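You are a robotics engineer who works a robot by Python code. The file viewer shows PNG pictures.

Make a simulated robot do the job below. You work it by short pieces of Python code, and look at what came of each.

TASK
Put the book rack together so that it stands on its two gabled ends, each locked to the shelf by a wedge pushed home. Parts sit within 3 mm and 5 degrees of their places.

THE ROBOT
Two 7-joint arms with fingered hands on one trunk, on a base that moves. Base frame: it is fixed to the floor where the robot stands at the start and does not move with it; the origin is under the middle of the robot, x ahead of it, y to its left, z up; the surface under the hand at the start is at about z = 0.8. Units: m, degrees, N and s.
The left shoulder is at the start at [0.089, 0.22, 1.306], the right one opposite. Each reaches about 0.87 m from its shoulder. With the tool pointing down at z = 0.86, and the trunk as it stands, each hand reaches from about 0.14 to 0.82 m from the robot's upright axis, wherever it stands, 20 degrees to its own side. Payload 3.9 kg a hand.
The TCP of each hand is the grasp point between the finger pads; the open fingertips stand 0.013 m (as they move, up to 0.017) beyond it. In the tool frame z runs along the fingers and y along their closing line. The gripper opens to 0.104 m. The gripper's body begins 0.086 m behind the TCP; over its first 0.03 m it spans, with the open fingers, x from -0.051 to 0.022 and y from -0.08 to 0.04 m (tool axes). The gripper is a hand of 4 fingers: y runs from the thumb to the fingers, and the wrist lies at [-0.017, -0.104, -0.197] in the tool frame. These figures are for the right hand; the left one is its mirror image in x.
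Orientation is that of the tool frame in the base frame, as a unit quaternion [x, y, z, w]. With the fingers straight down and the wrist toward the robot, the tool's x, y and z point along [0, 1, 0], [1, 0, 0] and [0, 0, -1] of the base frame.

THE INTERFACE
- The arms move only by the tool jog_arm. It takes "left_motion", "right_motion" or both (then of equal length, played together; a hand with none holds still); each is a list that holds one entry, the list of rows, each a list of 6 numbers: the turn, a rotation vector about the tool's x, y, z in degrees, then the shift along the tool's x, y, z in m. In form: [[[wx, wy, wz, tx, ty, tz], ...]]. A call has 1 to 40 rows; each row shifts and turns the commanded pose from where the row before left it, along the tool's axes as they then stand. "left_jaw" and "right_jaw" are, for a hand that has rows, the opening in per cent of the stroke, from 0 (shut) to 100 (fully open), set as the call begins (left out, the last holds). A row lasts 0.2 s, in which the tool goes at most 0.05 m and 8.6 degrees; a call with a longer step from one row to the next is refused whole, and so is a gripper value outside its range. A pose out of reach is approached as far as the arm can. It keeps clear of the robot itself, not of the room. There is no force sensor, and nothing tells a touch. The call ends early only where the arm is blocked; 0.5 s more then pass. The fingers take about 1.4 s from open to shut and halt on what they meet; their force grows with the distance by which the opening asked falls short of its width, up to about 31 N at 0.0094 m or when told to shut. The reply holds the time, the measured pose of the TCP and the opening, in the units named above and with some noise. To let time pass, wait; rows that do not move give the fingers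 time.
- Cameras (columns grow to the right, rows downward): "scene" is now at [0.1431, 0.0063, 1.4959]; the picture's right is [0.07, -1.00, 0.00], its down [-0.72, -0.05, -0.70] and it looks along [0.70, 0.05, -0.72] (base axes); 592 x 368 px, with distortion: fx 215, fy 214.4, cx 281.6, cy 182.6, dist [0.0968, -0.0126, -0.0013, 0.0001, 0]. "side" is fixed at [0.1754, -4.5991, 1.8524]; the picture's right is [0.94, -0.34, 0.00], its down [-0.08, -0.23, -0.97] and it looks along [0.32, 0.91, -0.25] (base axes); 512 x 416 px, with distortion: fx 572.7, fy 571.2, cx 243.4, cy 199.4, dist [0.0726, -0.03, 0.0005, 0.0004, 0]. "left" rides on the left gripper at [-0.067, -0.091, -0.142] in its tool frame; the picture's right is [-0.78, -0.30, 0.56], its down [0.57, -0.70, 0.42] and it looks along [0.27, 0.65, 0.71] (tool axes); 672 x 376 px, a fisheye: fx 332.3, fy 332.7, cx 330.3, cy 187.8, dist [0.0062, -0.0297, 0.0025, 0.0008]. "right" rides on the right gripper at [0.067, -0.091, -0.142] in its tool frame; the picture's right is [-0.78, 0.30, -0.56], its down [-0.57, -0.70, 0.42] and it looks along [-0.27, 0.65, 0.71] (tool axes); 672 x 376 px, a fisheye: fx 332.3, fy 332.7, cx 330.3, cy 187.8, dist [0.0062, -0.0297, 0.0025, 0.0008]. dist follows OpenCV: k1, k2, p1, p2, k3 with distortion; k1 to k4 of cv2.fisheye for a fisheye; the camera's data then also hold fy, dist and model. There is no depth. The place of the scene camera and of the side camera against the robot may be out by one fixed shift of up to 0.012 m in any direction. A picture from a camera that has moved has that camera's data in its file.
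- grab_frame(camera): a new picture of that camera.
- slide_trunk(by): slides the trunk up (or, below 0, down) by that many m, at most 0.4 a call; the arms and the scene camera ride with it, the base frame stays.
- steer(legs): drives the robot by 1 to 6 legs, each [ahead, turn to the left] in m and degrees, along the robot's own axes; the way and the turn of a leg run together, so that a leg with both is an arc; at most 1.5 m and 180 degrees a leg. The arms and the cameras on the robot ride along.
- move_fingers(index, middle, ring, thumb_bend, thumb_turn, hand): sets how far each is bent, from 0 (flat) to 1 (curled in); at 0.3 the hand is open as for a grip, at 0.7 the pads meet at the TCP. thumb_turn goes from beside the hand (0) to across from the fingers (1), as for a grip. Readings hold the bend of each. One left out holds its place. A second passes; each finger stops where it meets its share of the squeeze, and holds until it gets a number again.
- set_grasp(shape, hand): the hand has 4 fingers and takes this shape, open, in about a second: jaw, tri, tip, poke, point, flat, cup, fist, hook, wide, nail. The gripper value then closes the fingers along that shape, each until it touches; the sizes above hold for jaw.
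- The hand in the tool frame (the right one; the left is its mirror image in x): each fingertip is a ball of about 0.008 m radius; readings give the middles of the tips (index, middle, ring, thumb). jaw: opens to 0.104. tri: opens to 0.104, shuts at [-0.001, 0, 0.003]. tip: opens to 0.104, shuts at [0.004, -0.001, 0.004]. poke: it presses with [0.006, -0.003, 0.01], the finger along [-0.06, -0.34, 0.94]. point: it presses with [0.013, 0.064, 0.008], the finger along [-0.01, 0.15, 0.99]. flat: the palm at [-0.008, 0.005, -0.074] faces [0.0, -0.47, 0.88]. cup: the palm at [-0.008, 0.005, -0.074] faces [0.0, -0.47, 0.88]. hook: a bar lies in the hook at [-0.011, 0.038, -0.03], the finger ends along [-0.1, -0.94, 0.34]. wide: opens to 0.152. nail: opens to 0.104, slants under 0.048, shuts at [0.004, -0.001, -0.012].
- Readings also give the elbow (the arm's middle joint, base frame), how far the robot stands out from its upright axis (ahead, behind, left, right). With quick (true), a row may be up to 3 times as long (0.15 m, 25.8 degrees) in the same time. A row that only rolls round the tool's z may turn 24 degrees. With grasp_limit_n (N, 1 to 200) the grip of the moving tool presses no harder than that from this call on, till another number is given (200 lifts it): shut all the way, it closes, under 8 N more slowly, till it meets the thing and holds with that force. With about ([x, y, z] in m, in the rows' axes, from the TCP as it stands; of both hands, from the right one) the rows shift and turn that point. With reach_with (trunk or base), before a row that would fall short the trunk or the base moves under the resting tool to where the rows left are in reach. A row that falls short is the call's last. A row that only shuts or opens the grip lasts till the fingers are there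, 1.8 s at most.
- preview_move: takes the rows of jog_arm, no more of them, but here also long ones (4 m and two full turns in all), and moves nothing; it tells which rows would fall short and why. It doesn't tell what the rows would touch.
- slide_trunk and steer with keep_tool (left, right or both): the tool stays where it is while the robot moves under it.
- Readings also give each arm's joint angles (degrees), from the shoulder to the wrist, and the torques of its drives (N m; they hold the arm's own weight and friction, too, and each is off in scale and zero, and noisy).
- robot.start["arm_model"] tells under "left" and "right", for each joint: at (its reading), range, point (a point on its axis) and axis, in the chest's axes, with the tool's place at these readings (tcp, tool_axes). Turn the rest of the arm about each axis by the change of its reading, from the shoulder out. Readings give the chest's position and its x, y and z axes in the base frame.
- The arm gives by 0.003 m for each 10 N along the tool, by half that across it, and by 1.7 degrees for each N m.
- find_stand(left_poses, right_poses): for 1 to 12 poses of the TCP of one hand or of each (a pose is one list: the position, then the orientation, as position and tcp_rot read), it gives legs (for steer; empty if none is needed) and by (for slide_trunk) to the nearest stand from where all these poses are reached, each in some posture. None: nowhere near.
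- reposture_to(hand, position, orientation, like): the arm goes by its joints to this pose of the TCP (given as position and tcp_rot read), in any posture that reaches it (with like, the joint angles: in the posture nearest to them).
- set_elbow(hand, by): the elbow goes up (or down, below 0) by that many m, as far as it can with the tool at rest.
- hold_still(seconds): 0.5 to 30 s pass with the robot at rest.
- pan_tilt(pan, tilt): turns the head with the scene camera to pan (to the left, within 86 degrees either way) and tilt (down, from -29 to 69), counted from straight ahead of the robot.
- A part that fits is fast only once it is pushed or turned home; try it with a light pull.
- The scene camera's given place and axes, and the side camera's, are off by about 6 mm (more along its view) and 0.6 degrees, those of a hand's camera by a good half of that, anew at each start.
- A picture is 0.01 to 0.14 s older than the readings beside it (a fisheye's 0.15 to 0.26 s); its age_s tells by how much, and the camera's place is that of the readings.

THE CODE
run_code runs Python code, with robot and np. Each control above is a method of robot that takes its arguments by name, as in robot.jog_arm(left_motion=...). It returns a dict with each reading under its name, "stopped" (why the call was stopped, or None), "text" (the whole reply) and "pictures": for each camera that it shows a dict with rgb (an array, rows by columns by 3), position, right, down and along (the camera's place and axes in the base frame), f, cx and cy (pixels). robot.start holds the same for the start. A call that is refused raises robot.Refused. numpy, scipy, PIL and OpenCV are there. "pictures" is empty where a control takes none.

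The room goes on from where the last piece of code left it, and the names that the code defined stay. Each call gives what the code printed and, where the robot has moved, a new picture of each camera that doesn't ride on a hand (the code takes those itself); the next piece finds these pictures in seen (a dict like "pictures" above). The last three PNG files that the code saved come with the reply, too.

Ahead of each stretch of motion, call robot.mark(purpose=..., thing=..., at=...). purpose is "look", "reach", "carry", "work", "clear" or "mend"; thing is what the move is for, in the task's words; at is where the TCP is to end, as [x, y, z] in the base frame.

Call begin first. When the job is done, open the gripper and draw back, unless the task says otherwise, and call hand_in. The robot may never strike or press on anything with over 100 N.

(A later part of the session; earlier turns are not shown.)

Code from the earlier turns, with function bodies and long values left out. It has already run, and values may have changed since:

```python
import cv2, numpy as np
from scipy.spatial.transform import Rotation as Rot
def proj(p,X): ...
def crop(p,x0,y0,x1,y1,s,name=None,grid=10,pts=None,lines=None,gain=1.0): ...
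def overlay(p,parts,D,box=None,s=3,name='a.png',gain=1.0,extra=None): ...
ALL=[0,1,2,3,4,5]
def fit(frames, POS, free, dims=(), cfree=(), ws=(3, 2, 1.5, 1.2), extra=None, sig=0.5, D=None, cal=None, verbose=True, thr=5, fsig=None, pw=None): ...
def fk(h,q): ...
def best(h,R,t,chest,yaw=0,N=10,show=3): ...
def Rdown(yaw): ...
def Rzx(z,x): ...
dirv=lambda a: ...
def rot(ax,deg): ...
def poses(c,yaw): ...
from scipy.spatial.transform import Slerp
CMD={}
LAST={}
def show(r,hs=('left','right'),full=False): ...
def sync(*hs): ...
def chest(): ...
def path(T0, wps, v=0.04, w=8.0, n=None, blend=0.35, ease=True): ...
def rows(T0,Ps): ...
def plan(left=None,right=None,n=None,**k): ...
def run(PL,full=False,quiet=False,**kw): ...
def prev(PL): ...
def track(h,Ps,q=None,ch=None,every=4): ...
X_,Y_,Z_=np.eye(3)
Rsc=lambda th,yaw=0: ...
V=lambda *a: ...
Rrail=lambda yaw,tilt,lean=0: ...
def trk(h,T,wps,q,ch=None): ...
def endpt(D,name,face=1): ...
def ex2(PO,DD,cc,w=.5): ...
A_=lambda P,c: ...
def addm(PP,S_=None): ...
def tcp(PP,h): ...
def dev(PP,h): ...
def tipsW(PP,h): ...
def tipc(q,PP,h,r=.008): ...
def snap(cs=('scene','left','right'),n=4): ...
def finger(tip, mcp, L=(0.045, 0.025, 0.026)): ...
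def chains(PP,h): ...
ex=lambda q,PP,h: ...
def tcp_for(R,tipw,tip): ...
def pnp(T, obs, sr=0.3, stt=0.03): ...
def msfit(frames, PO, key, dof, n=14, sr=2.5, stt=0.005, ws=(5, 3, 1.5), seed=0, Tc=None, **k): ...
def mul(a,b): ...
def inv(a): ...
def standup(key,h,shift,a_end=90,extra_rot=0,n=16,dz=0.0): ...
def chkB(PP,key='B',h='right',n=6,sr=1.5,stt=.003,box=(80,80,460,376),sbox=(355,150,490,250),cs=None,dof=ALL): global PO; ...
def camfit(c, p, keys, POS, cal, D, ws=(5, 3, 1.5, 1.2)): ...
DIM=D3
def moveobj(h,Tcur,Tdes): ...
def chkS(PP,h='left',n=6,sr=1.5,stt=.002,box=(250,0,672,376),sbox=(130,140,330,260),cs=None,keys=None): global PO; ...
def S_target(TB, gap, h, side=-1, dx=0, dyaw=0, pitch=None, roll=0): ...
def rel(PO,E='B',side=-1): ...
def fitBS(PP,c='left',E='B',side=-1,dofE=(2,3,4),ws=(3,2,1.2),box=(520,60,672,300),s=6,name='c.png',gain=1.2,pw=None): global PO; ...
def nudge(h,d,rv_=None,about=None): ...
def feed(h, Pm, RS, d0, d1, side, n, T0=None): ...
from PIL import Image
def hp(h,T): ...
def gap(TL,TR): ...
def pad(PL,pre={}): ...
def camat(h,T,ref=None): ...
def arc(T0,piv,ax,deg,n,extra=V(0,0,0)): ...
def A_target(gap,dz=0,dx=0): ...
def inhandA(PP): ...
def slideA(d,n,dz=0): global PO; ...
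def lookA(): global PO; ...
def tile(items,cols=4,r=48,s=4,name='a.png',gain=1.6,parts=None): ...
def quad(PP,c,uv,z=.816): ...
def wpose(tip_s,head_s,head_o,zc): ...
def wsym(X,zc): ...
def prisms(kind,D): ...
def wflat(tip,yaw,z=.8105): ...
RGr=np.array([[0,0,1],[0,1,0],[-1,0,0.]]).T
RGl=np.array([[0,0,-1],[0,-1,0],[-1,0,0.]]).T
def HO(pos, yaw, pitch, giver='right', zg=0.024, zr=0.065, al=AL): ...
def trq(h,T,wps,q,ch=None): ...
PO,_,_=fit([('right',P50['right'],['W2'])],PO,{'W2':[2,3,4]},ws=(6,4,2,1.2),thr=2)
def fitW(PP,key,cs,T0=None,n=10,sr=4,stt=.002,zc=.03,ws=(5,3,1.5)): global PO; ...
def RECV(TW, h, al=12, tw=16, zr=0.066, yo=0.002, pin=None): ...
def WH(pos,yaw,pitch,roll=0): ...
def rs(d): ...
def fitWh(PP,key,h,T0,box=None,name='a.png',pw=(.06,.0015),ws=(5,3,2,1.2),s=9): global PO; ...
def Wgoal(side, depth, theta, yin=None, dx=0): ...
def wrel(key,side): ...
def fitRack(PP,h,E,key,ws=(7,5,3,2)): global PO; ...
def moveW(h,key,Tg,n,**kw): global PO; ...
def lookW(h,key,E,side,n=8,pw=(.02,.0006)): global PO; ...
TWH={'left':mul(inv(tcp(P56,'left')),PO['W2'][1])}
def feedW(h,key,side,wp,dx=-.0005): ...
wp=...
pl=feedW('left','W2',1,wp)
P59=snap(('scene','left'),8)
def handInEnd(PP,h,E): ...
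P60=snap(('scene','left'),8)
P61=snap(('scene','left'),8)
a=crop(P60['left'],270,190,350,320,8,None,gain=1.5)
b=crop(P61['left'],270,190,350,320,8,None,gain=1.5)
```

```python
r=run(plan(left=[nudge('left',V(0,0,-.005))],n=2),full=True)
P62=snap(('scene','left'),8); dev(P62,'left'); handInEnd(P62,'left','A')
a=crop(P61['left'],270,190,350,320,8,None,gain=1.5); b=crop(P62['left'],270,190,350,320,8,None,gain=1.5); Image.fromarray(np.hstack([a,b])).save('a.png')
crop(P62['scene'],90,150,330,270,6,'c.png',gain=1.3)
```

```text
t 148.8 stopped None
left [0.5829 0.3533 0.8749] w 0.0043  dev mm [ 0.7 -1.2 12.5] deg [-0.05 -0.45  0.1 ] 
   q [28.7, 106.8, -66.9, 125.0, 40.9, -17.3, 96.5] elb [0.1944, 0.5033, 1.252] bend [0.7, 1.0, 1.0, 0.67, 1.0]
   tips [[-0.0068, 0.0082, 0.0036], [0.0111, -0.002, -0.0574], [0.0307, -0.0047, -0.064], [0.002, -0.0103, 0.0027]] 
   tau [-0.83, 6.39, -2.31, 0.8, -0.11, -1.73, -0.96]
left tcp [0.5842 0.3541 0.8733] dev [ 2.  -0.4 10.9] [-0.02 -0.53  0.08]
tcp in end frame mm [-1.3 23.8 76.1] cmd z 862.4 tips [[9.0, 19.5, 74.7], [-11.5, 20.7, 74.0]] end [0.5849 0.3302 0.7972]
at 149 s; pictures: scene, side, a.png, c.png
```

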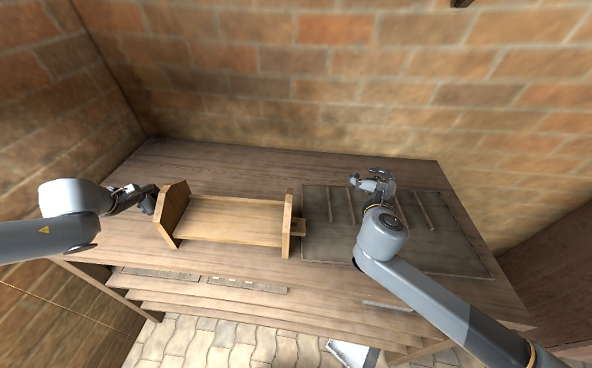

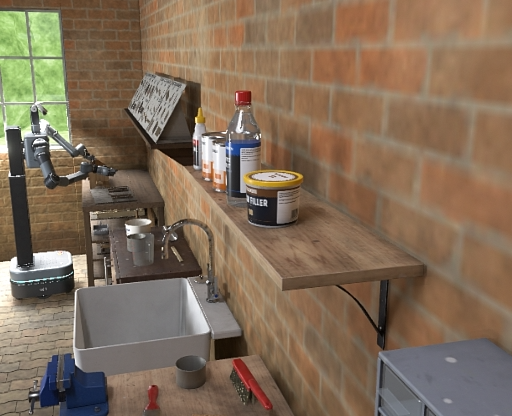

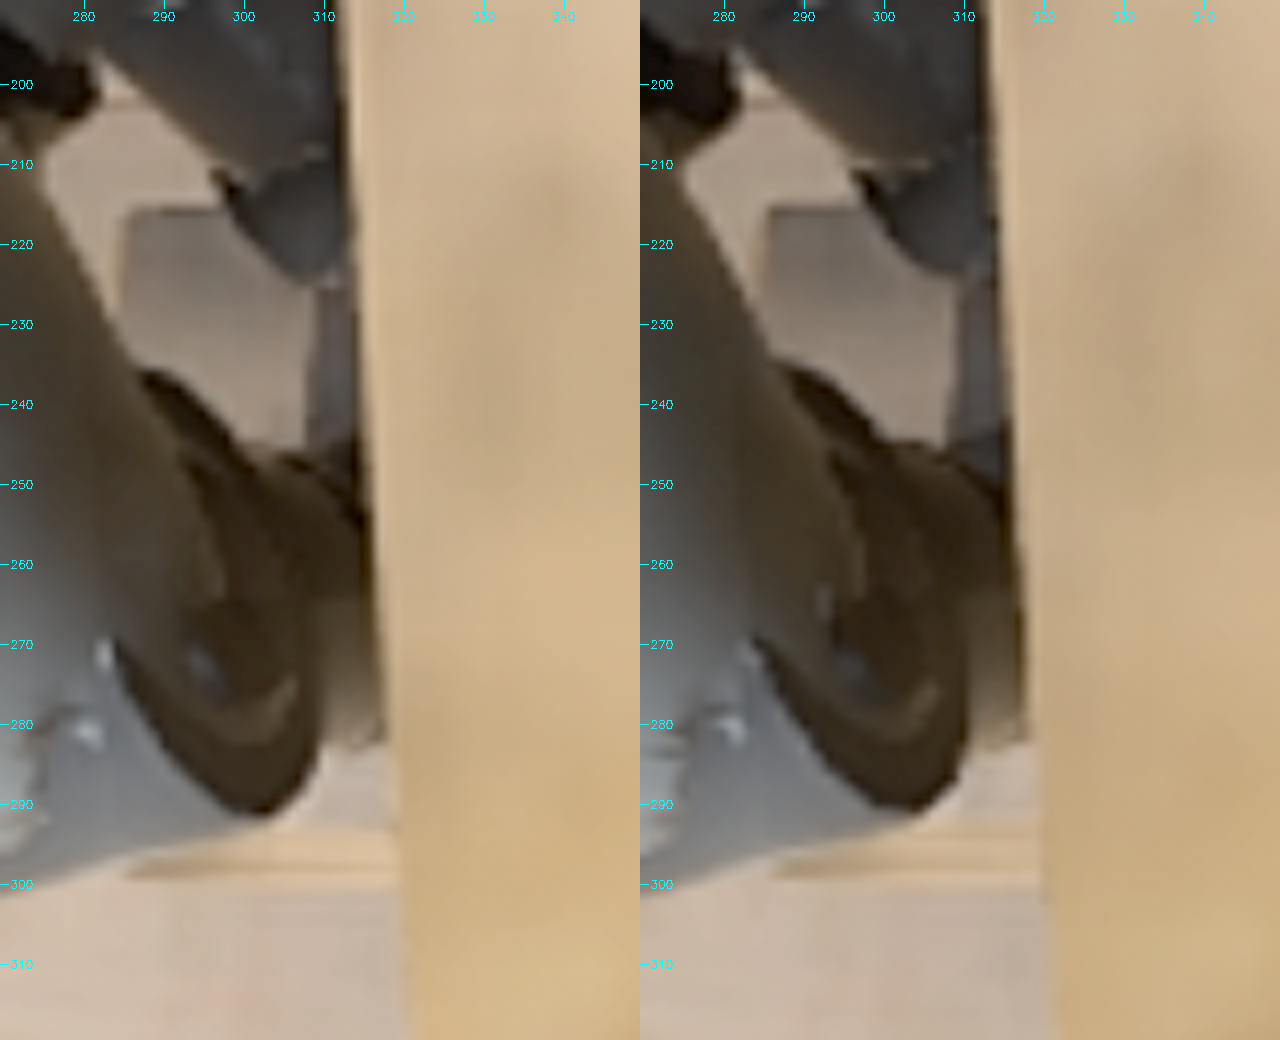

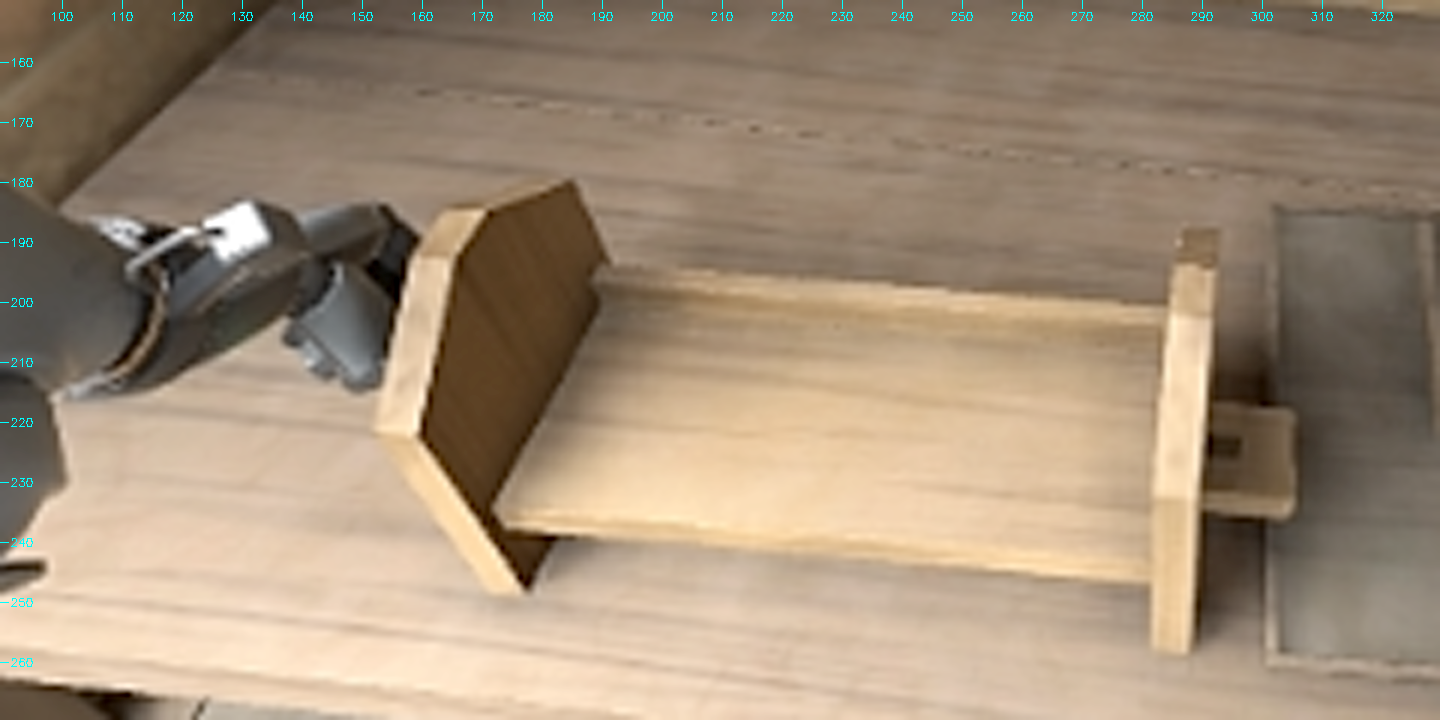

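```python
r=run(plan(left=[nudge('left',V(0,0,.0135))],n=3),full=True)
P63=snap(('scene','left'),8); dev(P63,'left'); handInEnd(P63,'left','A')
a=crop(P62['left'],270,190,350,320,8,None,gain=1.5); b=crop(P63['left'],270,190,350,320,8,None,gain=1.5); Image.fromarray(np.hstack([a,b])).save('a.png')
crop(P63['scene'],90,150,330,270,6,'c.png',gain=1.3)
```

```text
t 149.7 stopped None
left [0.5839 0.353  0.8753] w 0.0037  dev mm [ 1.7 -1.5 -0.6] deg [-0.02  0.29  0.36] 
   q [29.3, 107.5, -66.7, 126.0, 43.2, -18.2, 95.1] elb [0.1957, 0.5067, 1.2512] bend [0.7, 1.0, 1.0, 0.67, 1.0]
   tips [[-0.0068, 0.0082, 0.0036], [0.0111, -0.002, -0.0574], [0.0307, -0.0047, -0.064], [0.0042, -0.0111, 0.0013]] 
   tau [8.44, 11.47, 7.23, -0.58, -1.13, 0.2, -0.31]
left tcp [0.5855 0.3538 0.8758] dev [ 3.3 -0.7 -0.1] [-0.    0.14  0.34]
tcp in end frame mm [-1.5 24.  77. ] cmd z 875.9 tips [[8.8, 19.8, 75.5], [-13.3, 23.0, 75.5]] end [0.5862 0.3295 0.7989]
at 150 s; pictures: scene, side, a.png, c.png
```

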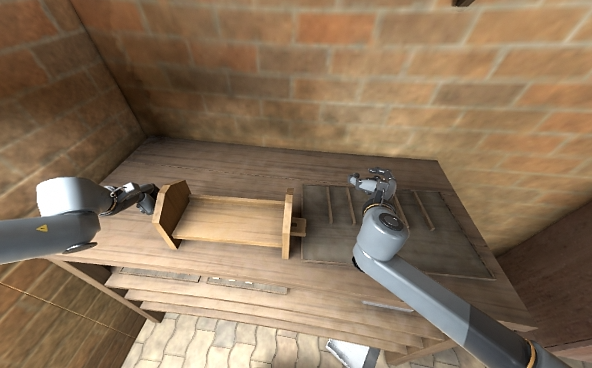

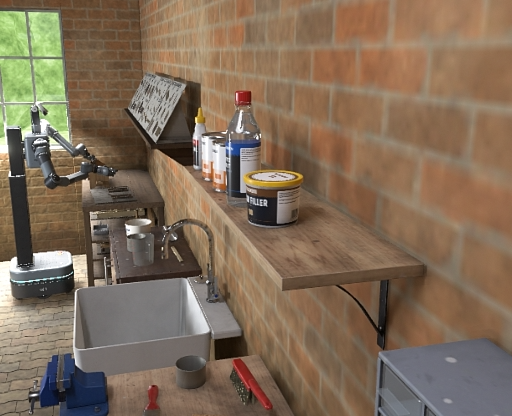

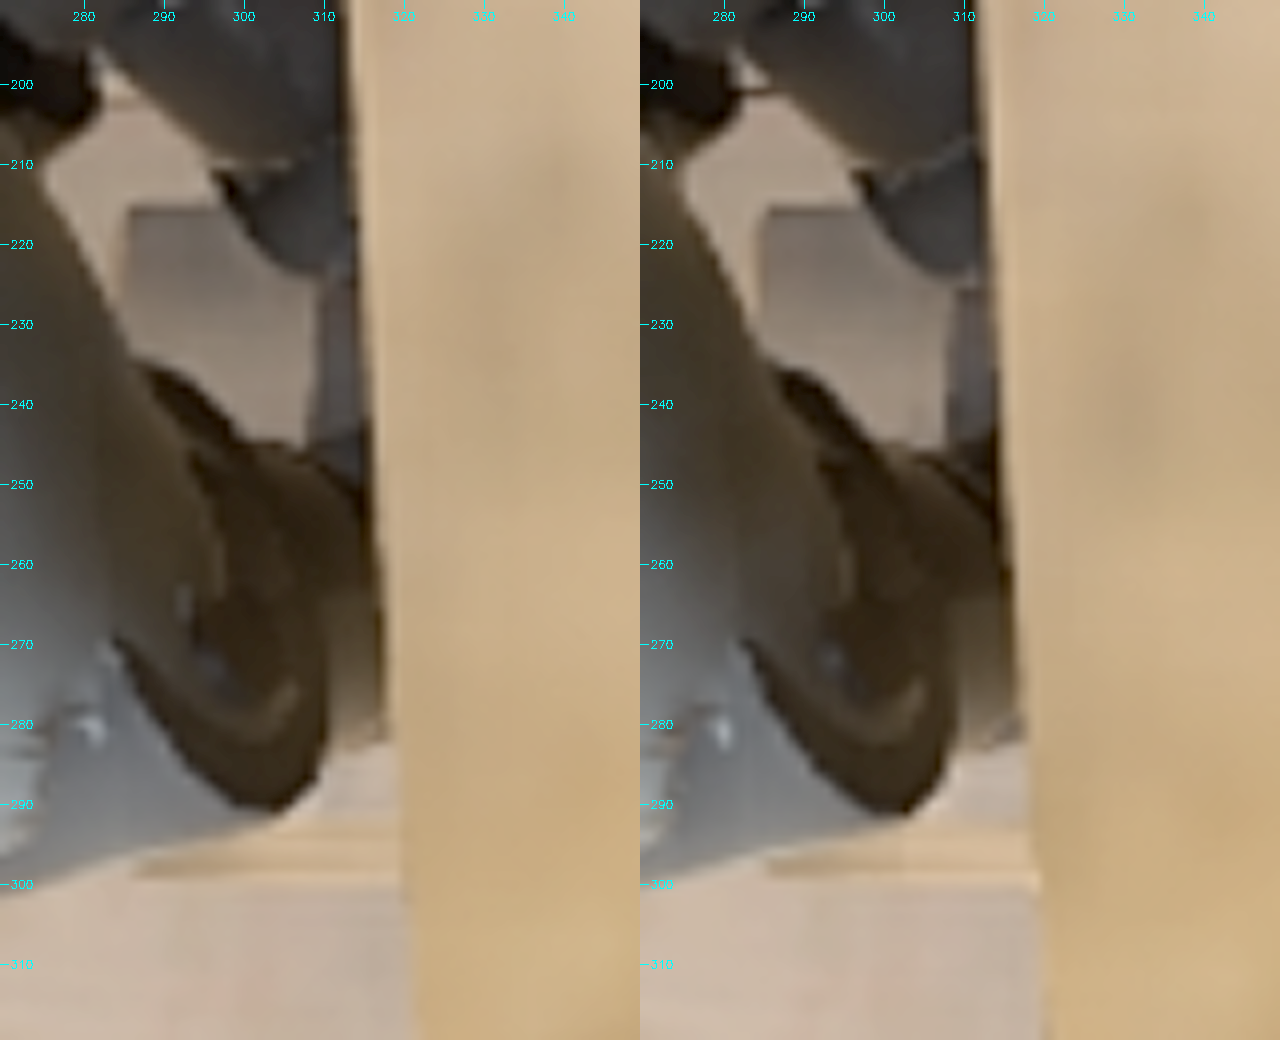

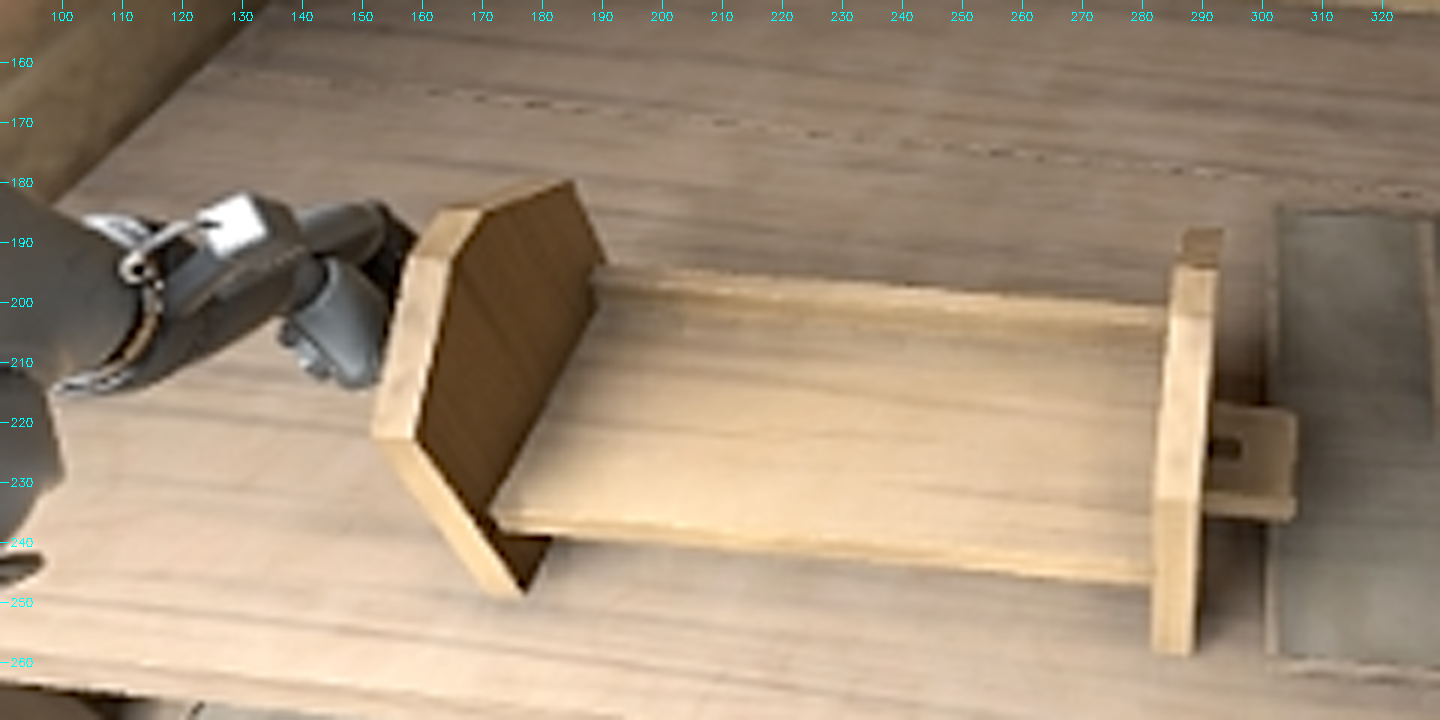

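```python
TW=PO['W1'][1]; print(TW[1],chest()[1])
def PICK(TW,h,sw=12,lean=0,zg=.026,zt=.8127):
    s=1 if h=='right' else -1
    R=TW[0]@rot(Y_,0)@(RGr if s==1 else RGl)@rot(Z_,s*sw)
    ax=TW[0][:,1]; G=rot(ax,-lean)
    if (G@Z_)@TW[0][:,2]>0: G=G.T
    R=G@R; p=TW[0]@V(0,0,zg)+TW[1]; p[2]=zt
    return R,p-R@V(s*.0045,-.002,-.0123)
qL=np.radians(LAST['left_joint angles']); B0,c0_=chest()
for sw in(0,12):
  for lean in(0,10,16):
    Tq=PICK(TW,'left',sw,lean)
    for dz in(0,-.08):
        a=trq('left',CMD['left'],[nudge('left',V(0,.03,.19)),(Tq[0],V(.60,-.08,1.06)),(Tq[0],Tq[1]+V(0,.01,.06)),Tq],qL,(B0,c0_+V(0,0,dz)))
        print(sw,lean,dz,'head in tool',(Tq[0].T@TW[0][:,2]).round(2),'e%.3f m%.0f/%.0f'%a[1:4],np.degrees(a[0]).round(0),a[4][3].round(2),a[4][5].round(2))
```

```text
[ 0.6115 -0.264   0.8105] [ 0.0913 -0.0001  1.1806]
0 0 0 head in tool [-1.  0.  0.] e0.057 m0/0 [ 81. -23. -98.  35.  54. -78. 115.] [0.38 0.03 1.1 ] [ 0.54 -0.27  1.  ]
0 0 -0.08 head in tool [-1.  0.  0.] e0.007 m0/0 [ 97. -23. -99.  41.  71. -80. 113.] [0.38 0.01 1.08] [ 0.52 -0.3   1.  ]
0 10 0 head in tool [-0.98 -0.    0.17] e0.518 m0/0 [-66. 147.  63. 126.  42. -63. 165.] [0.34 0.39 1.32] [0.51 0.11 1.2 ]
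0 10 -0.08 head in tool [-0.98 -0.    0.17] e0.000 m9/5 [ 96. -14. -99.  58.  63. -76. 128.] [0.41 0.04 1.09] [ 0.51 -0.28  0.99]
0 16 0 head in tool [-0.96  0.    0.28] e0.512 m0/0 [-66. 147.  62. 126.  37. -61. 171.] [0.34 0.39 1.32] [0.5  0.11 1.19]
0 16 -0.08 head in tool [-0.96  0.    0.28] e0.000 m14/4 [ 92.  -9. -97.  65.  53. -75. 134.] [0.43 0.07 1.08] [ 0.5  -0.26  0.98]
12 0 0 head in tool [-0.98 -0.21  0.  ] e0.081 m0/0 [  84.  -23. -102.   35.   63.  -83.  125.] [0.38 0.03 1.11] [ 0.55 -0.26  1.  ]
12 0 -0.08 head in tool [-0.98 -0.21  0.  ] e0.046 m0/0 [ 94. -23. -92.  36.  65. -89. 121.] [0.38 0.01 1.07] [ 0.54 -0.29  1.01]
12 10 0 head in tool [-0.96 -0.2   0.17] e0.526 m0/0 [-66. 147.  66. 126.  51. -66. 172.] [0.34 0.39 1.32] [0.51 0.11 1.21]
12 10 -0.08 head in tool [-0.96 -0.2   0.17] e0.000 m2/2 [ 97. -21. -98.  46.  69. -80. 131.] [0.39 0.02 1.08] [ 0.51 -0.3   0.99]
12 16 0 head in tool [-0.94 -0.2   0.28] e0.513 m0/0 [-66. 147.  65. 126.  47. -64. 172.] [0.34 0.39 1.32] [0.51 0.11 1.21]
12 16 -0.08 head in tool [-0.94 -0.2   0.28] e0.000 m8/5 [ 96. -15. -99.  57.  65. -77. 140.] [0.41 0.04 1.09] [ 0.51 -0.28  0.99]
at 150 s; pictures: none, as the robot has not moved
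```

```python
ch=(B0,V(.091,0,1.10))
Tq=PICK(TW,'left',6,14)
WLp=[nudge('left',V(0,.03,.19)),(Tq[0],V(.60,-.08,1.06)),(Tq[0],Tq[1]+V(0,.01,.06)),Tq]
aq=trq('left',CMD['left'],WLp,qL,ch); print('pick e%.3f m%.0f/%.0f'%aq[1:4],np.degrees(aq[0]).round(0))
Tsw=PICK(TW,'left',14,14); TWg=mul(inv(Tsw),TW)          # expected wedge in the left tool
qR=np.radians(LAST['right_joint angles'])
TRw=(Rdown(-20),V(.66,-.47,1.05))
ar=trq('right',CMD['right'],[(CMD['right'][0],V(.66,-.33,1.0)),TRw],qR,ch); print('wait e%.3f m%.0f/%.0f'%ar[1:4],np.degrees(ar[0]).round(0),ar[4][3].round(2),ar[4][5].round(2))
TWR=mul(inv(RECV(WH((0,0,0),0,0),'right',tw=23,zr=.064)),WH((0,0,0),0,0))
Tin=mul(Wgoal(-1,-.015,12,.0115),inv(TWR)); Tin2=mul(Wgoal(-1,.05,12,-.002),inv(TWR)); print(Tin[1])
for pos in[(.68,-.12,1.08),(.70,0,1.09),(.68,.15,1.06)]:
  for yaw in(-55,-35):
    for pitch in(15,35):
        TWh=WH(pos,yaw,pitch); TG=mul(TWh,inv(TWg)); TR=RECV(TWh,'right',tw=23,zr=.064)
        a=trq('left',Tq,[(Tq[0],Tq[1]+V(0,.02,.1)),TG],aq[0],ch); b=trq('right',TRw,[(TR[0],TR[1]+TWh[0][:,2]*.07),TR],ar[0],ch)
        c=trq('right',TR,[(TR[0],TR[1]+TWh[0][:,2]*.05),(Tin[0],Tin[1]+V(0,-.02,.1)),Tin,Tin2],b[0],ch)
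        print(pos,yaw,pitch,'L e%.3f m%.0f/%.0f'%a[1:4],np.degrees(a[0]).round(0),a[4][3].round(2),a[4][5].round(2),'\n      R e%.3f m%.0f/%.0f'%b[1:4],np.degrees(b[0]).round(0),b[4][5].round(2),'ins e%.3f m%.0f/%.0f'%c[1:4],np.degrees(c[0]).round(0))
```

```text
pick e0.000 m10/5 [ 96. -13. -99.  59.  63. -76. 135.]
wait e0.000 m28/10 [-20. 119.  23. 104.  92. -56.  46.] [ 0.2  -0.47  1.24] [ 0.56 -0.45  1.25]
[ 0.5691 -0.0299  0.9397]
(0.68, -0.12, 1.08) -55 15 L e0.000 m14/12 [ 36.  15. -52. 111. -24. -63. 158.] [0.36 0.25 0.88] [ 0.48 -0.02  1.05] 
      R e0.093 m0/0 [-66. 147.  92.  96. 103. -99. 138.] [ 0.61 -0.18  1.31] ins e0.092 m0/0 [-66. 147.  61. 135.  50. -51. 144.]
(0.68, -0.12, 1.08) -55 35 L e0.000 m14/11 [ 58.  30. -60. 118.   7. -84. 158.] [0.43 0.3  0.99] [ 0.48 -0.02  1.12] 
      R e0.092 m0/0 [-66. 147.  90.  85. 120. -96. 128.] [ 0.64 -0.24  1.32] ins e0.090 m0/0 [-66. 147.  61. 135.  50. -51. 144.]
(0.68, -0.12, 1.08) -35 15 L e0.000 m11/11 [ 34.  -2. -51.  99. -45. -79. 161.] [0.34 0.17 0.87] [ 0.46 -0.09  1.05] 
      R e0.079 m0/0 [-66. 147.  91.  97. 100. -93. 117.] [ 0.61 -0.18  1.31] ins e0.078 m0/0 [-66. 147.  61. 135.  50. -51. 144.]
(0.68, -0.12, 1.08) -35 35 L e0.000 m10/9 [  54.    9.  -57.  106.  -12. -105.  158.] [0.42 0.2  0.94] [ 0.46 -0.09  1.12] 
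      R e0.119 m0/0 [-66. 147.  90.  83. 118. -96. 107.] [ 0.65 -0.25  1.32] ins e0.112 m0/0 [-66. 147.  61. 135.  50. -51. 144.]
(0.7, 0, 1.09) -55 15 L e0.000 m15/12 [ 30.  35. -42. 122. -11. -56. 157.] [0.33 0.36 0.9 ] [0.5  0.1  1.06] 
      R e0.217 m0/0 [-64. 147.  93.  96. 105. -96. 148.] [ 0.6  -0.17  1.34] ins e0.208 m0/0 [-66. 147.  61. 135.  50. -51. 144.]
(0.7, 0, 1.09) -55 35 L e0.000 m14/13 [ 54.  56. -54. 129.  18. -71. 158.] [0.38 0.41 1.03] [0.5  0.1  1.13] 
      R e0.192 m0/0 [-66. 147.  95.  87. 119. -91. 140.] [ 0.63 -0.22  1.34] ins e0.191 m0/0 [-66. 147.  61. 135.  50. -51. 144.]
(0.7, 0, 1.09) -35 15 L e0.000 m13/11 [ 30.  18. -45. 116. -33. -76. 159.] [0.34 0.28 0.87] [0.48 0.03 1.06] 
      R e0.198 m0/0 [-63. 147.  92.  96. 102. -90. 127.] [ 0.6  -0.17  1.34] ins e0.194 m0/0 [-66. 147.  61. 135.  50. -51. 144.]
(0.7, 0, 1.09) -35 35 L e0.000 m14/11 [  50.   32.  -51.  123.   -1. -100.  158.] [0.41 0.32 0.96] [0.48 0.03 1.13] 
      R e0.213 m0/0 [-66. 147.  94.  85. 118. -92. 119.] [ 0.63 -0.23  1.34] ins e0.210 m0/0 [-66. 147.  61. 135.  50. -51. 144.]
(0.68, 0.15, 1.06) -55 15 L e0.000 m14/11 [  6.  55. -23. 130.  -1. -35. 156.] [0.22 0.45 0.93] [0.48 0.25 1.03] 
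      R e0.336 m0/0 [-58. 147.  90. 101. 109. -88. 164.] [ 0.57 -0.14  1.34] ins e0.337 m0/0 [-66. 147.  61. 135.  50. -51. 144.]
(0.68, 0.15, 1.06) -55 35 L e0.000 m7/6 [ 26.  87. -36. 137.  20. -43. 161.] [0.24 0.5  1.09] [0.48 0.25 1.1 ] 
      R e0.299 m0/0 [-65. 147.  95.  95. 119. -81. 155.] [ 0.6  -0.18  1.33] ins e0.291 m0/0 [-66. 147.  61. 135.  50. -51. 144.]
(0.68, 0.15, 1.06) -35 15 L e0.000 m14/11 [  9.  36. -29. 130. -24. -60. 157.] [0.23 0.38 0.87] [0.46 0.18 1.03] 
      R e0.327 m0/0 [-64. 147.  96. 103. 100. -87. 145.] [ 0.57 -0.14  1.33] ins e0.330 m0/0 [-66. 147.  61. 135.  50. -51. 144.]
(0.68, 0.15, 1.06) -35 35 L e0.000 m6/6 [ 22.  51. -31. 138.   2. -84. 150.] [0.29 0.43 0.93] [0.46 0.18 1.1 ] 
      R e0.308 m0/0 [-65. 147.  95.  93. 118. -82. 135.] [ 0.61 -0.18  1.33] ins e0.307 m0/0 [-66. 147.  61. 135.  50. -51. 144.]
at 150 s; pictures: none, as the robot has not moved
```

```python
ch0=(B0,V(.091,0,1.18))
for TRw in[(Rdown(-60),V(.72,-.42,1.10)),(Rdown(-75),V(.70,-.46,1.10)),(rot(Y_,-25)@Rdown(-60),V(.76,-.44,1.10))]:
    ar=trq('right',CMD['right'],[TRw],qR,ch0); print('wait e%.3f m%.0f/%.0f'%ar[1:4],np.degrees(ar[0]).round(0),ar[4][3].round(2),ar[4][5].round(2))
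    prev(plan(right=[TRw]))
    TRw2=(TRw[0],TRw[1]+V(0,0,-.08))
    for pos,yaw,pitch in[((.68,-.12,1.07),-50,10),((.68,-.05,1.07),-45,15),((.68,-.05,1.07),-35,10),((.68,.1,1.06),-30,15)]:
        TWh=WH(pos,yaw,pitch,5); TG=mul(TWh,inv(TWg)); TR=RECV(TWh,'right',tw=23,zr=.064)
        a=trq('left',Tq,[(Tq[0],Tq[1]+V(0,.02,.1)),TG],aq[0],ch); b=trq('right',TRw2,[(TR[0],TR[1]+TWh[0][:,2]*.07),TR],ar[0],ch)
        c=trq('right',TR,[(TR[0],TR[1]+TWh[0][:,2]*.05),(Tin[0],Tin[1]+V(0,-.02,.1)),Tin,Tin2],b[0],ch)
        print('  ',pos,yaw,pitch,'L e%.3f m%.0f/%.0f'%a[1:4],a[4][3].round(2),a[4][5].round(2),'R e%.3f m%.0f/%.0f'%b[1:4],np.degrees(b[0]).round(0),'ins e%.3f m%.0f/%.0f'%c[1:4],np.degrees(c[0]).round(0))
```

```text
wait e0.000 m12/12 [  59.   73.  -42.   97.   51. -103.   86.] [ 0.34 -0.46  1.18] [ 0.65 -0.34  1.3 ]
every row is in reach
right fingertips at the last pose, as now bent (base frame): [[0.74, -0.436, 1.111], [0.709, -0.422, 1.145], [0.691, -0.429, 1.153], [0.708, -0.398, 1.112]]
   (0.68, -0.12, 1.07) -50 10 L e0.000 m12/12 [0.32 0.23 0.85] [ 0.48 -0.03  1.01] R e0.000 m21/10 [115.  63. -91. 108.  98. -94. 142.] ins e0.000 m8/1 [ 49.  51. -62. 136.  33. -90. 119.]
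   (0.68, -0.05, 1.07) -45 15 L e0.000 m13/11 [0.33 0.29 0.87] [0.47 0.02 1.03] R e0.000 m23/10 [116.  54. -89. 100. 103. -92. 140.] ins e0.000 m8/1 [ 50.  52. -63. 136.  33. -90. 119.]
   (0.68, -0.05, 1.07) -35 10 L e0.000 m11/11 [0.3  0.23 0.84] [ 0.46 -0.02  1.01] R e0.000 m23/11 [112.  56. -86. 105.  95. -92. 133.] ins e0.000 m8/2 [ 45.  49. -59. 136.  31. -92. 116.]
   (0.68, 0.1, 1.06) -30 15 L e0.000 m13/11 [0.26 0.35 0.86] [0.46 0.12 1.02] R e0.000 m26/10 [117.  31. -87.  82. 102. -89. 132.] ins e0.000 m8/1 [ 52.  53. -64. 136.  34. -88. 121.]
wait e0.000 m9/9 [  65.   79.  -52.   95.   57. -106.   98.] [ 0.33 -0.47  1.21] [ 0.66 -0.36  1.3 ]
every row is in reach
right fingertips at the last pose, as now bent (base frame): [[0.715, -0.48, 1.111], [0.689, -0.46, 1.145], [0.67, -0.461, 1.154], [0.694, -0.435, 1.112]]
   (0.68, -0.12, 1.07) -50 10 L e0.000 m12/12 [0.32 0.23 0.85] [ 0.48 -0.03  1.01] R e0.000 m22/9 [118.  63. -94. 108.  99. -93. 142.] ins e0.000 m7/1 [ 57.  56. -69. 137.  37. -85. 124.]
   (0.68, -0.05, 1.07) -45 15 L e0.000 m13/11 [0.33 0.29 0.87] [0.47 0.02 1.03] R e0.000 m24/9 [118.  54. -92. 100. 104. -91. 140.] ins e0.000 m7/1 [ 64.  59. -75. 137.  39. -81. 128.]
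   (0.68, -0.05, 1.07) -35 10 L e0.000 m11/11 [0.3  0.23 0.84] [ 0.46 -0.02  1.01] R e0.000 m25/10 [114.  56. -88. 105.  96. -90. 133.] ins e0.000 m8/1 [ 47.  50. -60. 136.  32. -91. 117.]
   (0.68, 0.1, 1.06) -30 15 L e0.000 m13/11 [0.26 0.35 0.86] [0.46 0.12 1.02] R e0.000 m27/10 [119.  31. -90.  82. 105. -88. 131.] ins e0.000 m6/1 [  93.   63. -103.  138.   44.  -66.  142.]
wait e0.000 m31/12 [ 40.  72. -28. 103.  31. -84.  98.] [ 0.31 -0.48  1.14] [ 0.62 -0.36  1.25]
every row is in reach
right fingertips at the last pose, as now bent (base frame): [[0.773, -0.456, 1.118], [0.731, -0.442, 1.136], [0.712, -0.449, 1.136], [0.744, -0.418, 1.106]]
   (0.68, -0.12, 1.07) -50 10 L e0.000 m12/12 [0.32 0.23 0.85] [ 0.48 -0.03  1.01] R e0.000 m19/10 [113.  63. -89. 108.  97. -96. 142.] ins e0.000 m8/2 [ 46.  50. -60. 136.  32. -92. 117.]
   (0.68, -0.05, 1.07) -45 15 L e0.000 m13/11 [0.33 0.29 0.87] [0.47 0.02 1.03] R e0.000 m21/10 [113.  54. -86. 100. 101. -94. 140.] ins e0.000 m8/2 [ 46.  49. -59. 136.  31. -92. 116.]
   (0.68, -0.05, 1.07) -35 10 L e0.000 m11/11 [0.3  0.23 0.84] [ 0.46 -0.02  1.01] R e0.000 m21/10 [109.  55. -82. 105.  93. -94. 133.] ins e0.000 m9/2 [ 43.  47. -57. 135.  30. -93. 114.]
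   (0.68, 0.1, 1.06) -30 15 L e0.000 m13/11 [0.26 0.35 0.86] [0.46 0.12 1.02] R e0.000 m23/11 [114.  31. -83.  82.  99. -92. 132.] ins e0.000 m8/2 [ 45.  49. -59. 136.  31. -92. 116.]
at 150 s; pictures: scene, side
```

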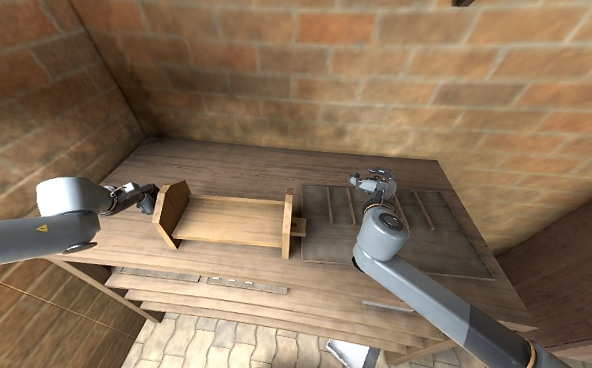

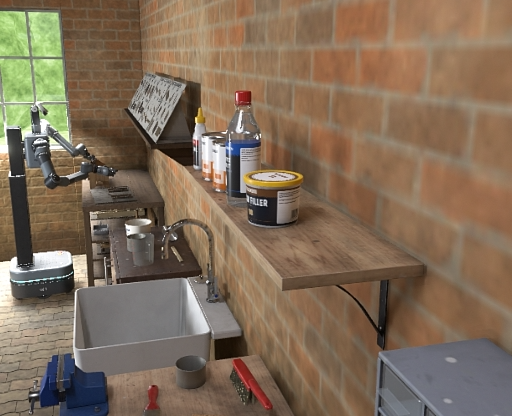

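```python
robot.mark(purpose='clear',thing='wedge',at=[.585,.385,1.0])
r=run(plan(left=[nudge('left',V(0,.001,-.002))],n=2),left_jaw=20,full=True)
TRw=(rot(Y_,-25)@Rdown(-60),V(.76,-.44,1.11))
c0=CMD['left']
pl=path(c0,[nudge('left',V(0,.005,.03)),nudge('left',V(.005,.035,.14))],v=.025,blend=.3)
PL=pad({'left':pl,'right':path(CMD['right'],[TRw],v=.04,w=8)})
r=run(PL,full=True)
P64=snap(('scene','left'),8); dev(P64,'left')
PO['W2']=('wedge',Wgoal(1,.052,3.85,.0053,0))
fitRack(P64,'left','A','W2',ws=(6,4,3,2))
PO['W2']=('wedge',Wgoal(1,.052,3.85,.0053,0))
q=A_(P64,'left'); u,v=proj(q,PO['W2'][1][0]@V(0,0,.06)+PO['W2'][1][1])[0].round().astype(int); bx=(u-45,min(v-45,286),u+45,min(v+45,376))
overlay(q,{k:PO[k] for k in('A','S','W2')},DIM,box=bx,s=11,name='a.png',gain=1.3); crop(q,*bx,11,'b.png',gain=1.4)
```

```text
t 150.5 stopped None
left [0.5835 0.3561 0.8752] w 0.0123  dev mm [1.3 0.6 1.3] deg [0.1  0.16 0.04] 
   q [29.2, 107.4, -66.8, 125.5, 43.3, -17.7, 94.5] elb [0.1945, 0.5014, 1.2536] bend [0.67, 1.0, 1.0, 0.64, 1.0]
   tips [[-0.0083, 0.011, 0.0044], [0.0111, -0.002, -0.0574], [0.0307, -0.0047, -0.064], [0.0037, -0.0136, 0.002]] 
   tau [7.18, 10.64, 5.96, 0.15, -0.78, 0.25, -0.3]
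t 153.0 stopped None
left [0.5887 0.391  1.0155] w 0.0203  dev mm [1.5 0.5 1.6] deg [ 0.1   0.12 -0.12] 
   q [46.4, 122.7, -60.3, 128.6, 99.0, -29.7, 53.9] elb [0.1486, 0.4816, 1.321] bend [0.62, 0.93, 0.95, 0.61, 1.0]
   tips [[-0.0083, 0.0172, 0.006], [0.0105, -0.0035, -0.0461], [0.0299, -0.0065, -0.0542], [0.0002, -0.0187, 0.003]] 
   tau [6.41, 8.45, 6.64, -2.28, -0.89, 0.56, -0.26]
right [ 0.7608 -0.4409  1.1103] w 0.0335  dev mm [ 0.8 -0.9  0.3] deg [ 0.06  0.48 -0.32] 
   q [38.6, 67.5, -23.3, 101.3, 28.3, -87.2, 93.2] elb [0.3162, -0.4651, 1.1245] bend [0.7, 0.93, 0.95, 0.49, 1.0]
   tips [[0.0088, 0.0232, -0.0125], [-0.0113, -0.0042, -0.0452], [-0.0294, -0.0073, -0.0537], [-0.0001, -0.0258, -0.013]] 
   tau [13.82, 10.1, 9.14, 2.57, -1.46, 0.37, 0.12]
left tcp [0.5886 0.391  1.0164] dev [1.5 0.5 2.5] [ 0.1  -0.01  0.06]
res [(0, 'A', 179, 0.21), (0, 'S', 221, 0.18), (0, 'W2', 8, 0.58)]
A [0.5844 0.3304 0.7998] rot [-0.02 -0.11 -2.16] sd [0.11 0.23 0.11 0.81 0.29 1.07]
S [0.5788 0.1718 0.8444] rot [-0.17 -0.54 -2.07] sd [0.19 0.26 0.07 0.17 0.33 0.44]
tip: dx 0.1  gap(lo-,lo+,hi-,hi+) [-61.5 -61.6 -61.6 -61.7] floor [-1.1 -0.7] roof [2.7 2.3] rel rot [-0.15 -0.43  0.09]
at 153 s; pictures: scene, side, a.png, b.png
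```

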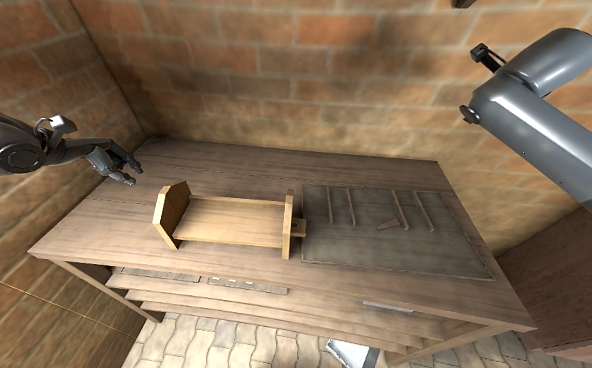

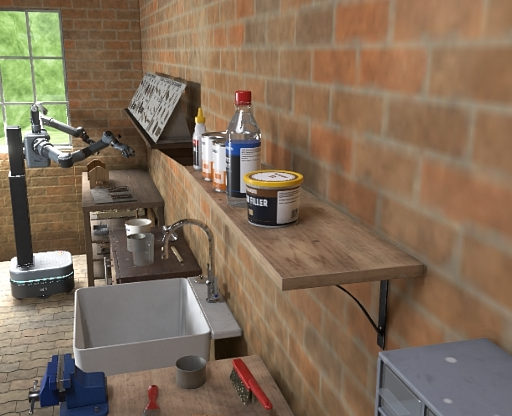

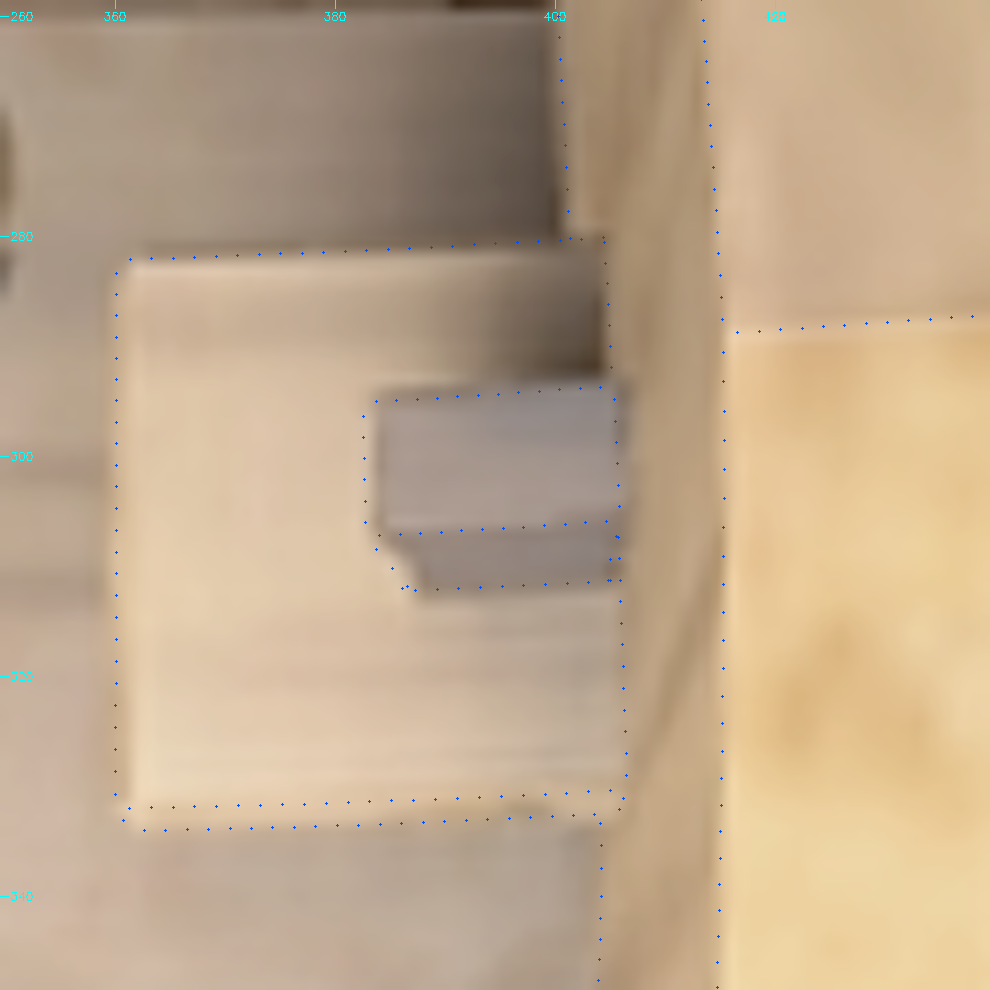

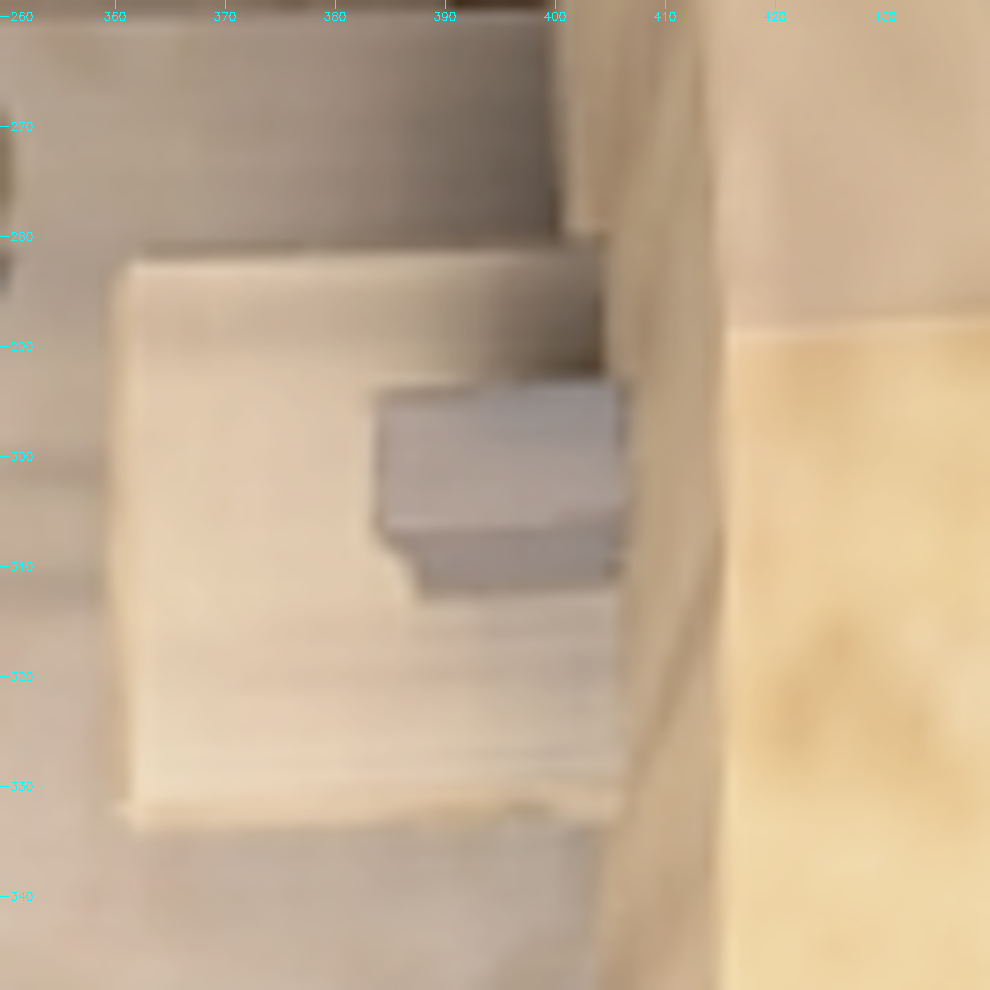

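```python
TW=PO['W1'][1]; Tq=PICK(TW,'left',6,14)
robot.mark(purpose='reach',thing='wedge',at=list(Tq[1]))
r=robot.set_grasp(shape='nail',hand='left'); show(r,['left'])
r=robot.set_grasp(shape='tip',hand='right'); show(r,['right'])
print(chest()[1])
c0=CMD['left']; Rm=Slerp([0,1],Rot.from_matrix([c0[0],Tq[0]]))
Wl=[(Rm(.1).as_matrix(),V(.60,.35,1.05)),(Rm(.8).as_matrix(),V(.615,-.05,1.05)),(Tq[0],Tq[1]+V(0,.004,.12))]
pl=path(c0,Wl,v=.042,blend=.35); print(np.array([p[1] for p in pl]).round(3)); trk('left',c0,Wl,np.radians(LAST['left_joint angles'])); prev({'left':pl})
prev({'left':pl+path(Wl[-1],[nudge('left',Wl[-1][1]-c0[1]-V(0,0,.04))[1:] and (Tq[0],Wl[-1][1]-V(0,0,.04))],n=2)})
```

```text
t 153.9 stopped None
left [0.5887 0.3908 1.0153] w 0.0925  dev mm [1.5 0.3 1.4] deg [ 0.1   0.12 -0.12] 
   q [46.3, 122.7, -60.3, 128.6, 99.0, -29.7, 53.9] elb [0.1486, 0.4816, 1.321] bend [0.32, 0.93, 0.95, 0.36, 0.98]
t 154.8 stopped None
right [ 0.761  -0.4408  1.1101] w 0.0967  dev mm [ 1.  -0.8  0.1] deg [-0.02  0.34 -0.34] 
   q [38.6, 67.5, -23.3, 101.4, 28.2, -87.1, 93.4] elb [0.3162, -0.4651, 1.1245] bend [0.31, 0.93, 0.95, 0.36, 0.98]
[0.0902 0.0007 1.184 ]
[[ 0.59   0.38   1.023]
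 [ 0.597  0.359  1.042]
 [ 0.601  0.322  1.05 ]
 [ 0.603  0.283  1.05 ]
 [ 0.604  0.243  1.05 ]
 [ 0.605  0.204  1.05 ]
 [ 0.607  0.164  1.05 ]
 [ 0.608  0.124  1.05 ]
 [ 0.61   0.085  1.05 ]
 [ 0.611  0.045  1.05 ]
 [ 0.613  0.006  1.048]
 [ 0.614 -0.032  1.042]
 [ 0.616 -0.069  1.032]
 [ 0.617 -0.105  1.018]
 [ 0.618 -0.14   0.999]
 [ 0.619 -0.175  0.98 ]
 [ 0.62  -0.209  0.96 ]
 [ 0.621 -0.244  0.941]
 [ 0.622 -0.27   0.926]
 [ 0.623 -0.282  0.92 ]]
      e0.000 m12 [ 48. 121. -54. 132.  93. -37.  66.] elb [0.15 0.48 1.32] wr [0.49 0.41 1.23]
      e0.000 m5 [ 81.  41. -70. 121.  53. -98. 126.] elb [0.45 0.31 1.19] wr [ 0.5  -0.03  1.24]
      e0.000 m13 [ 95. -10. -91.  63.  58. -82. 133.] elb [0.42 0.06 1.18] wr [ 0.5  -0.28  1.11]
every row is in reach
left fingertips at the last pose, as now bent (base frame): [[0.679, -0.264, 0.919], [0.61, -0.263, 0.962], [0.597, -0.247, 0.966], [0.57, -0.311, 0.921]]
every row is in reach
left fingertips at the last pose, as now bent (base frame): [[0.679, -0.264, 0.879], [0.61, -0.263, 0.922], [0.597, -0.247, 0.926], [0.57, -0.311, 0.881]]
at 155 s; pictures: scene, side
```

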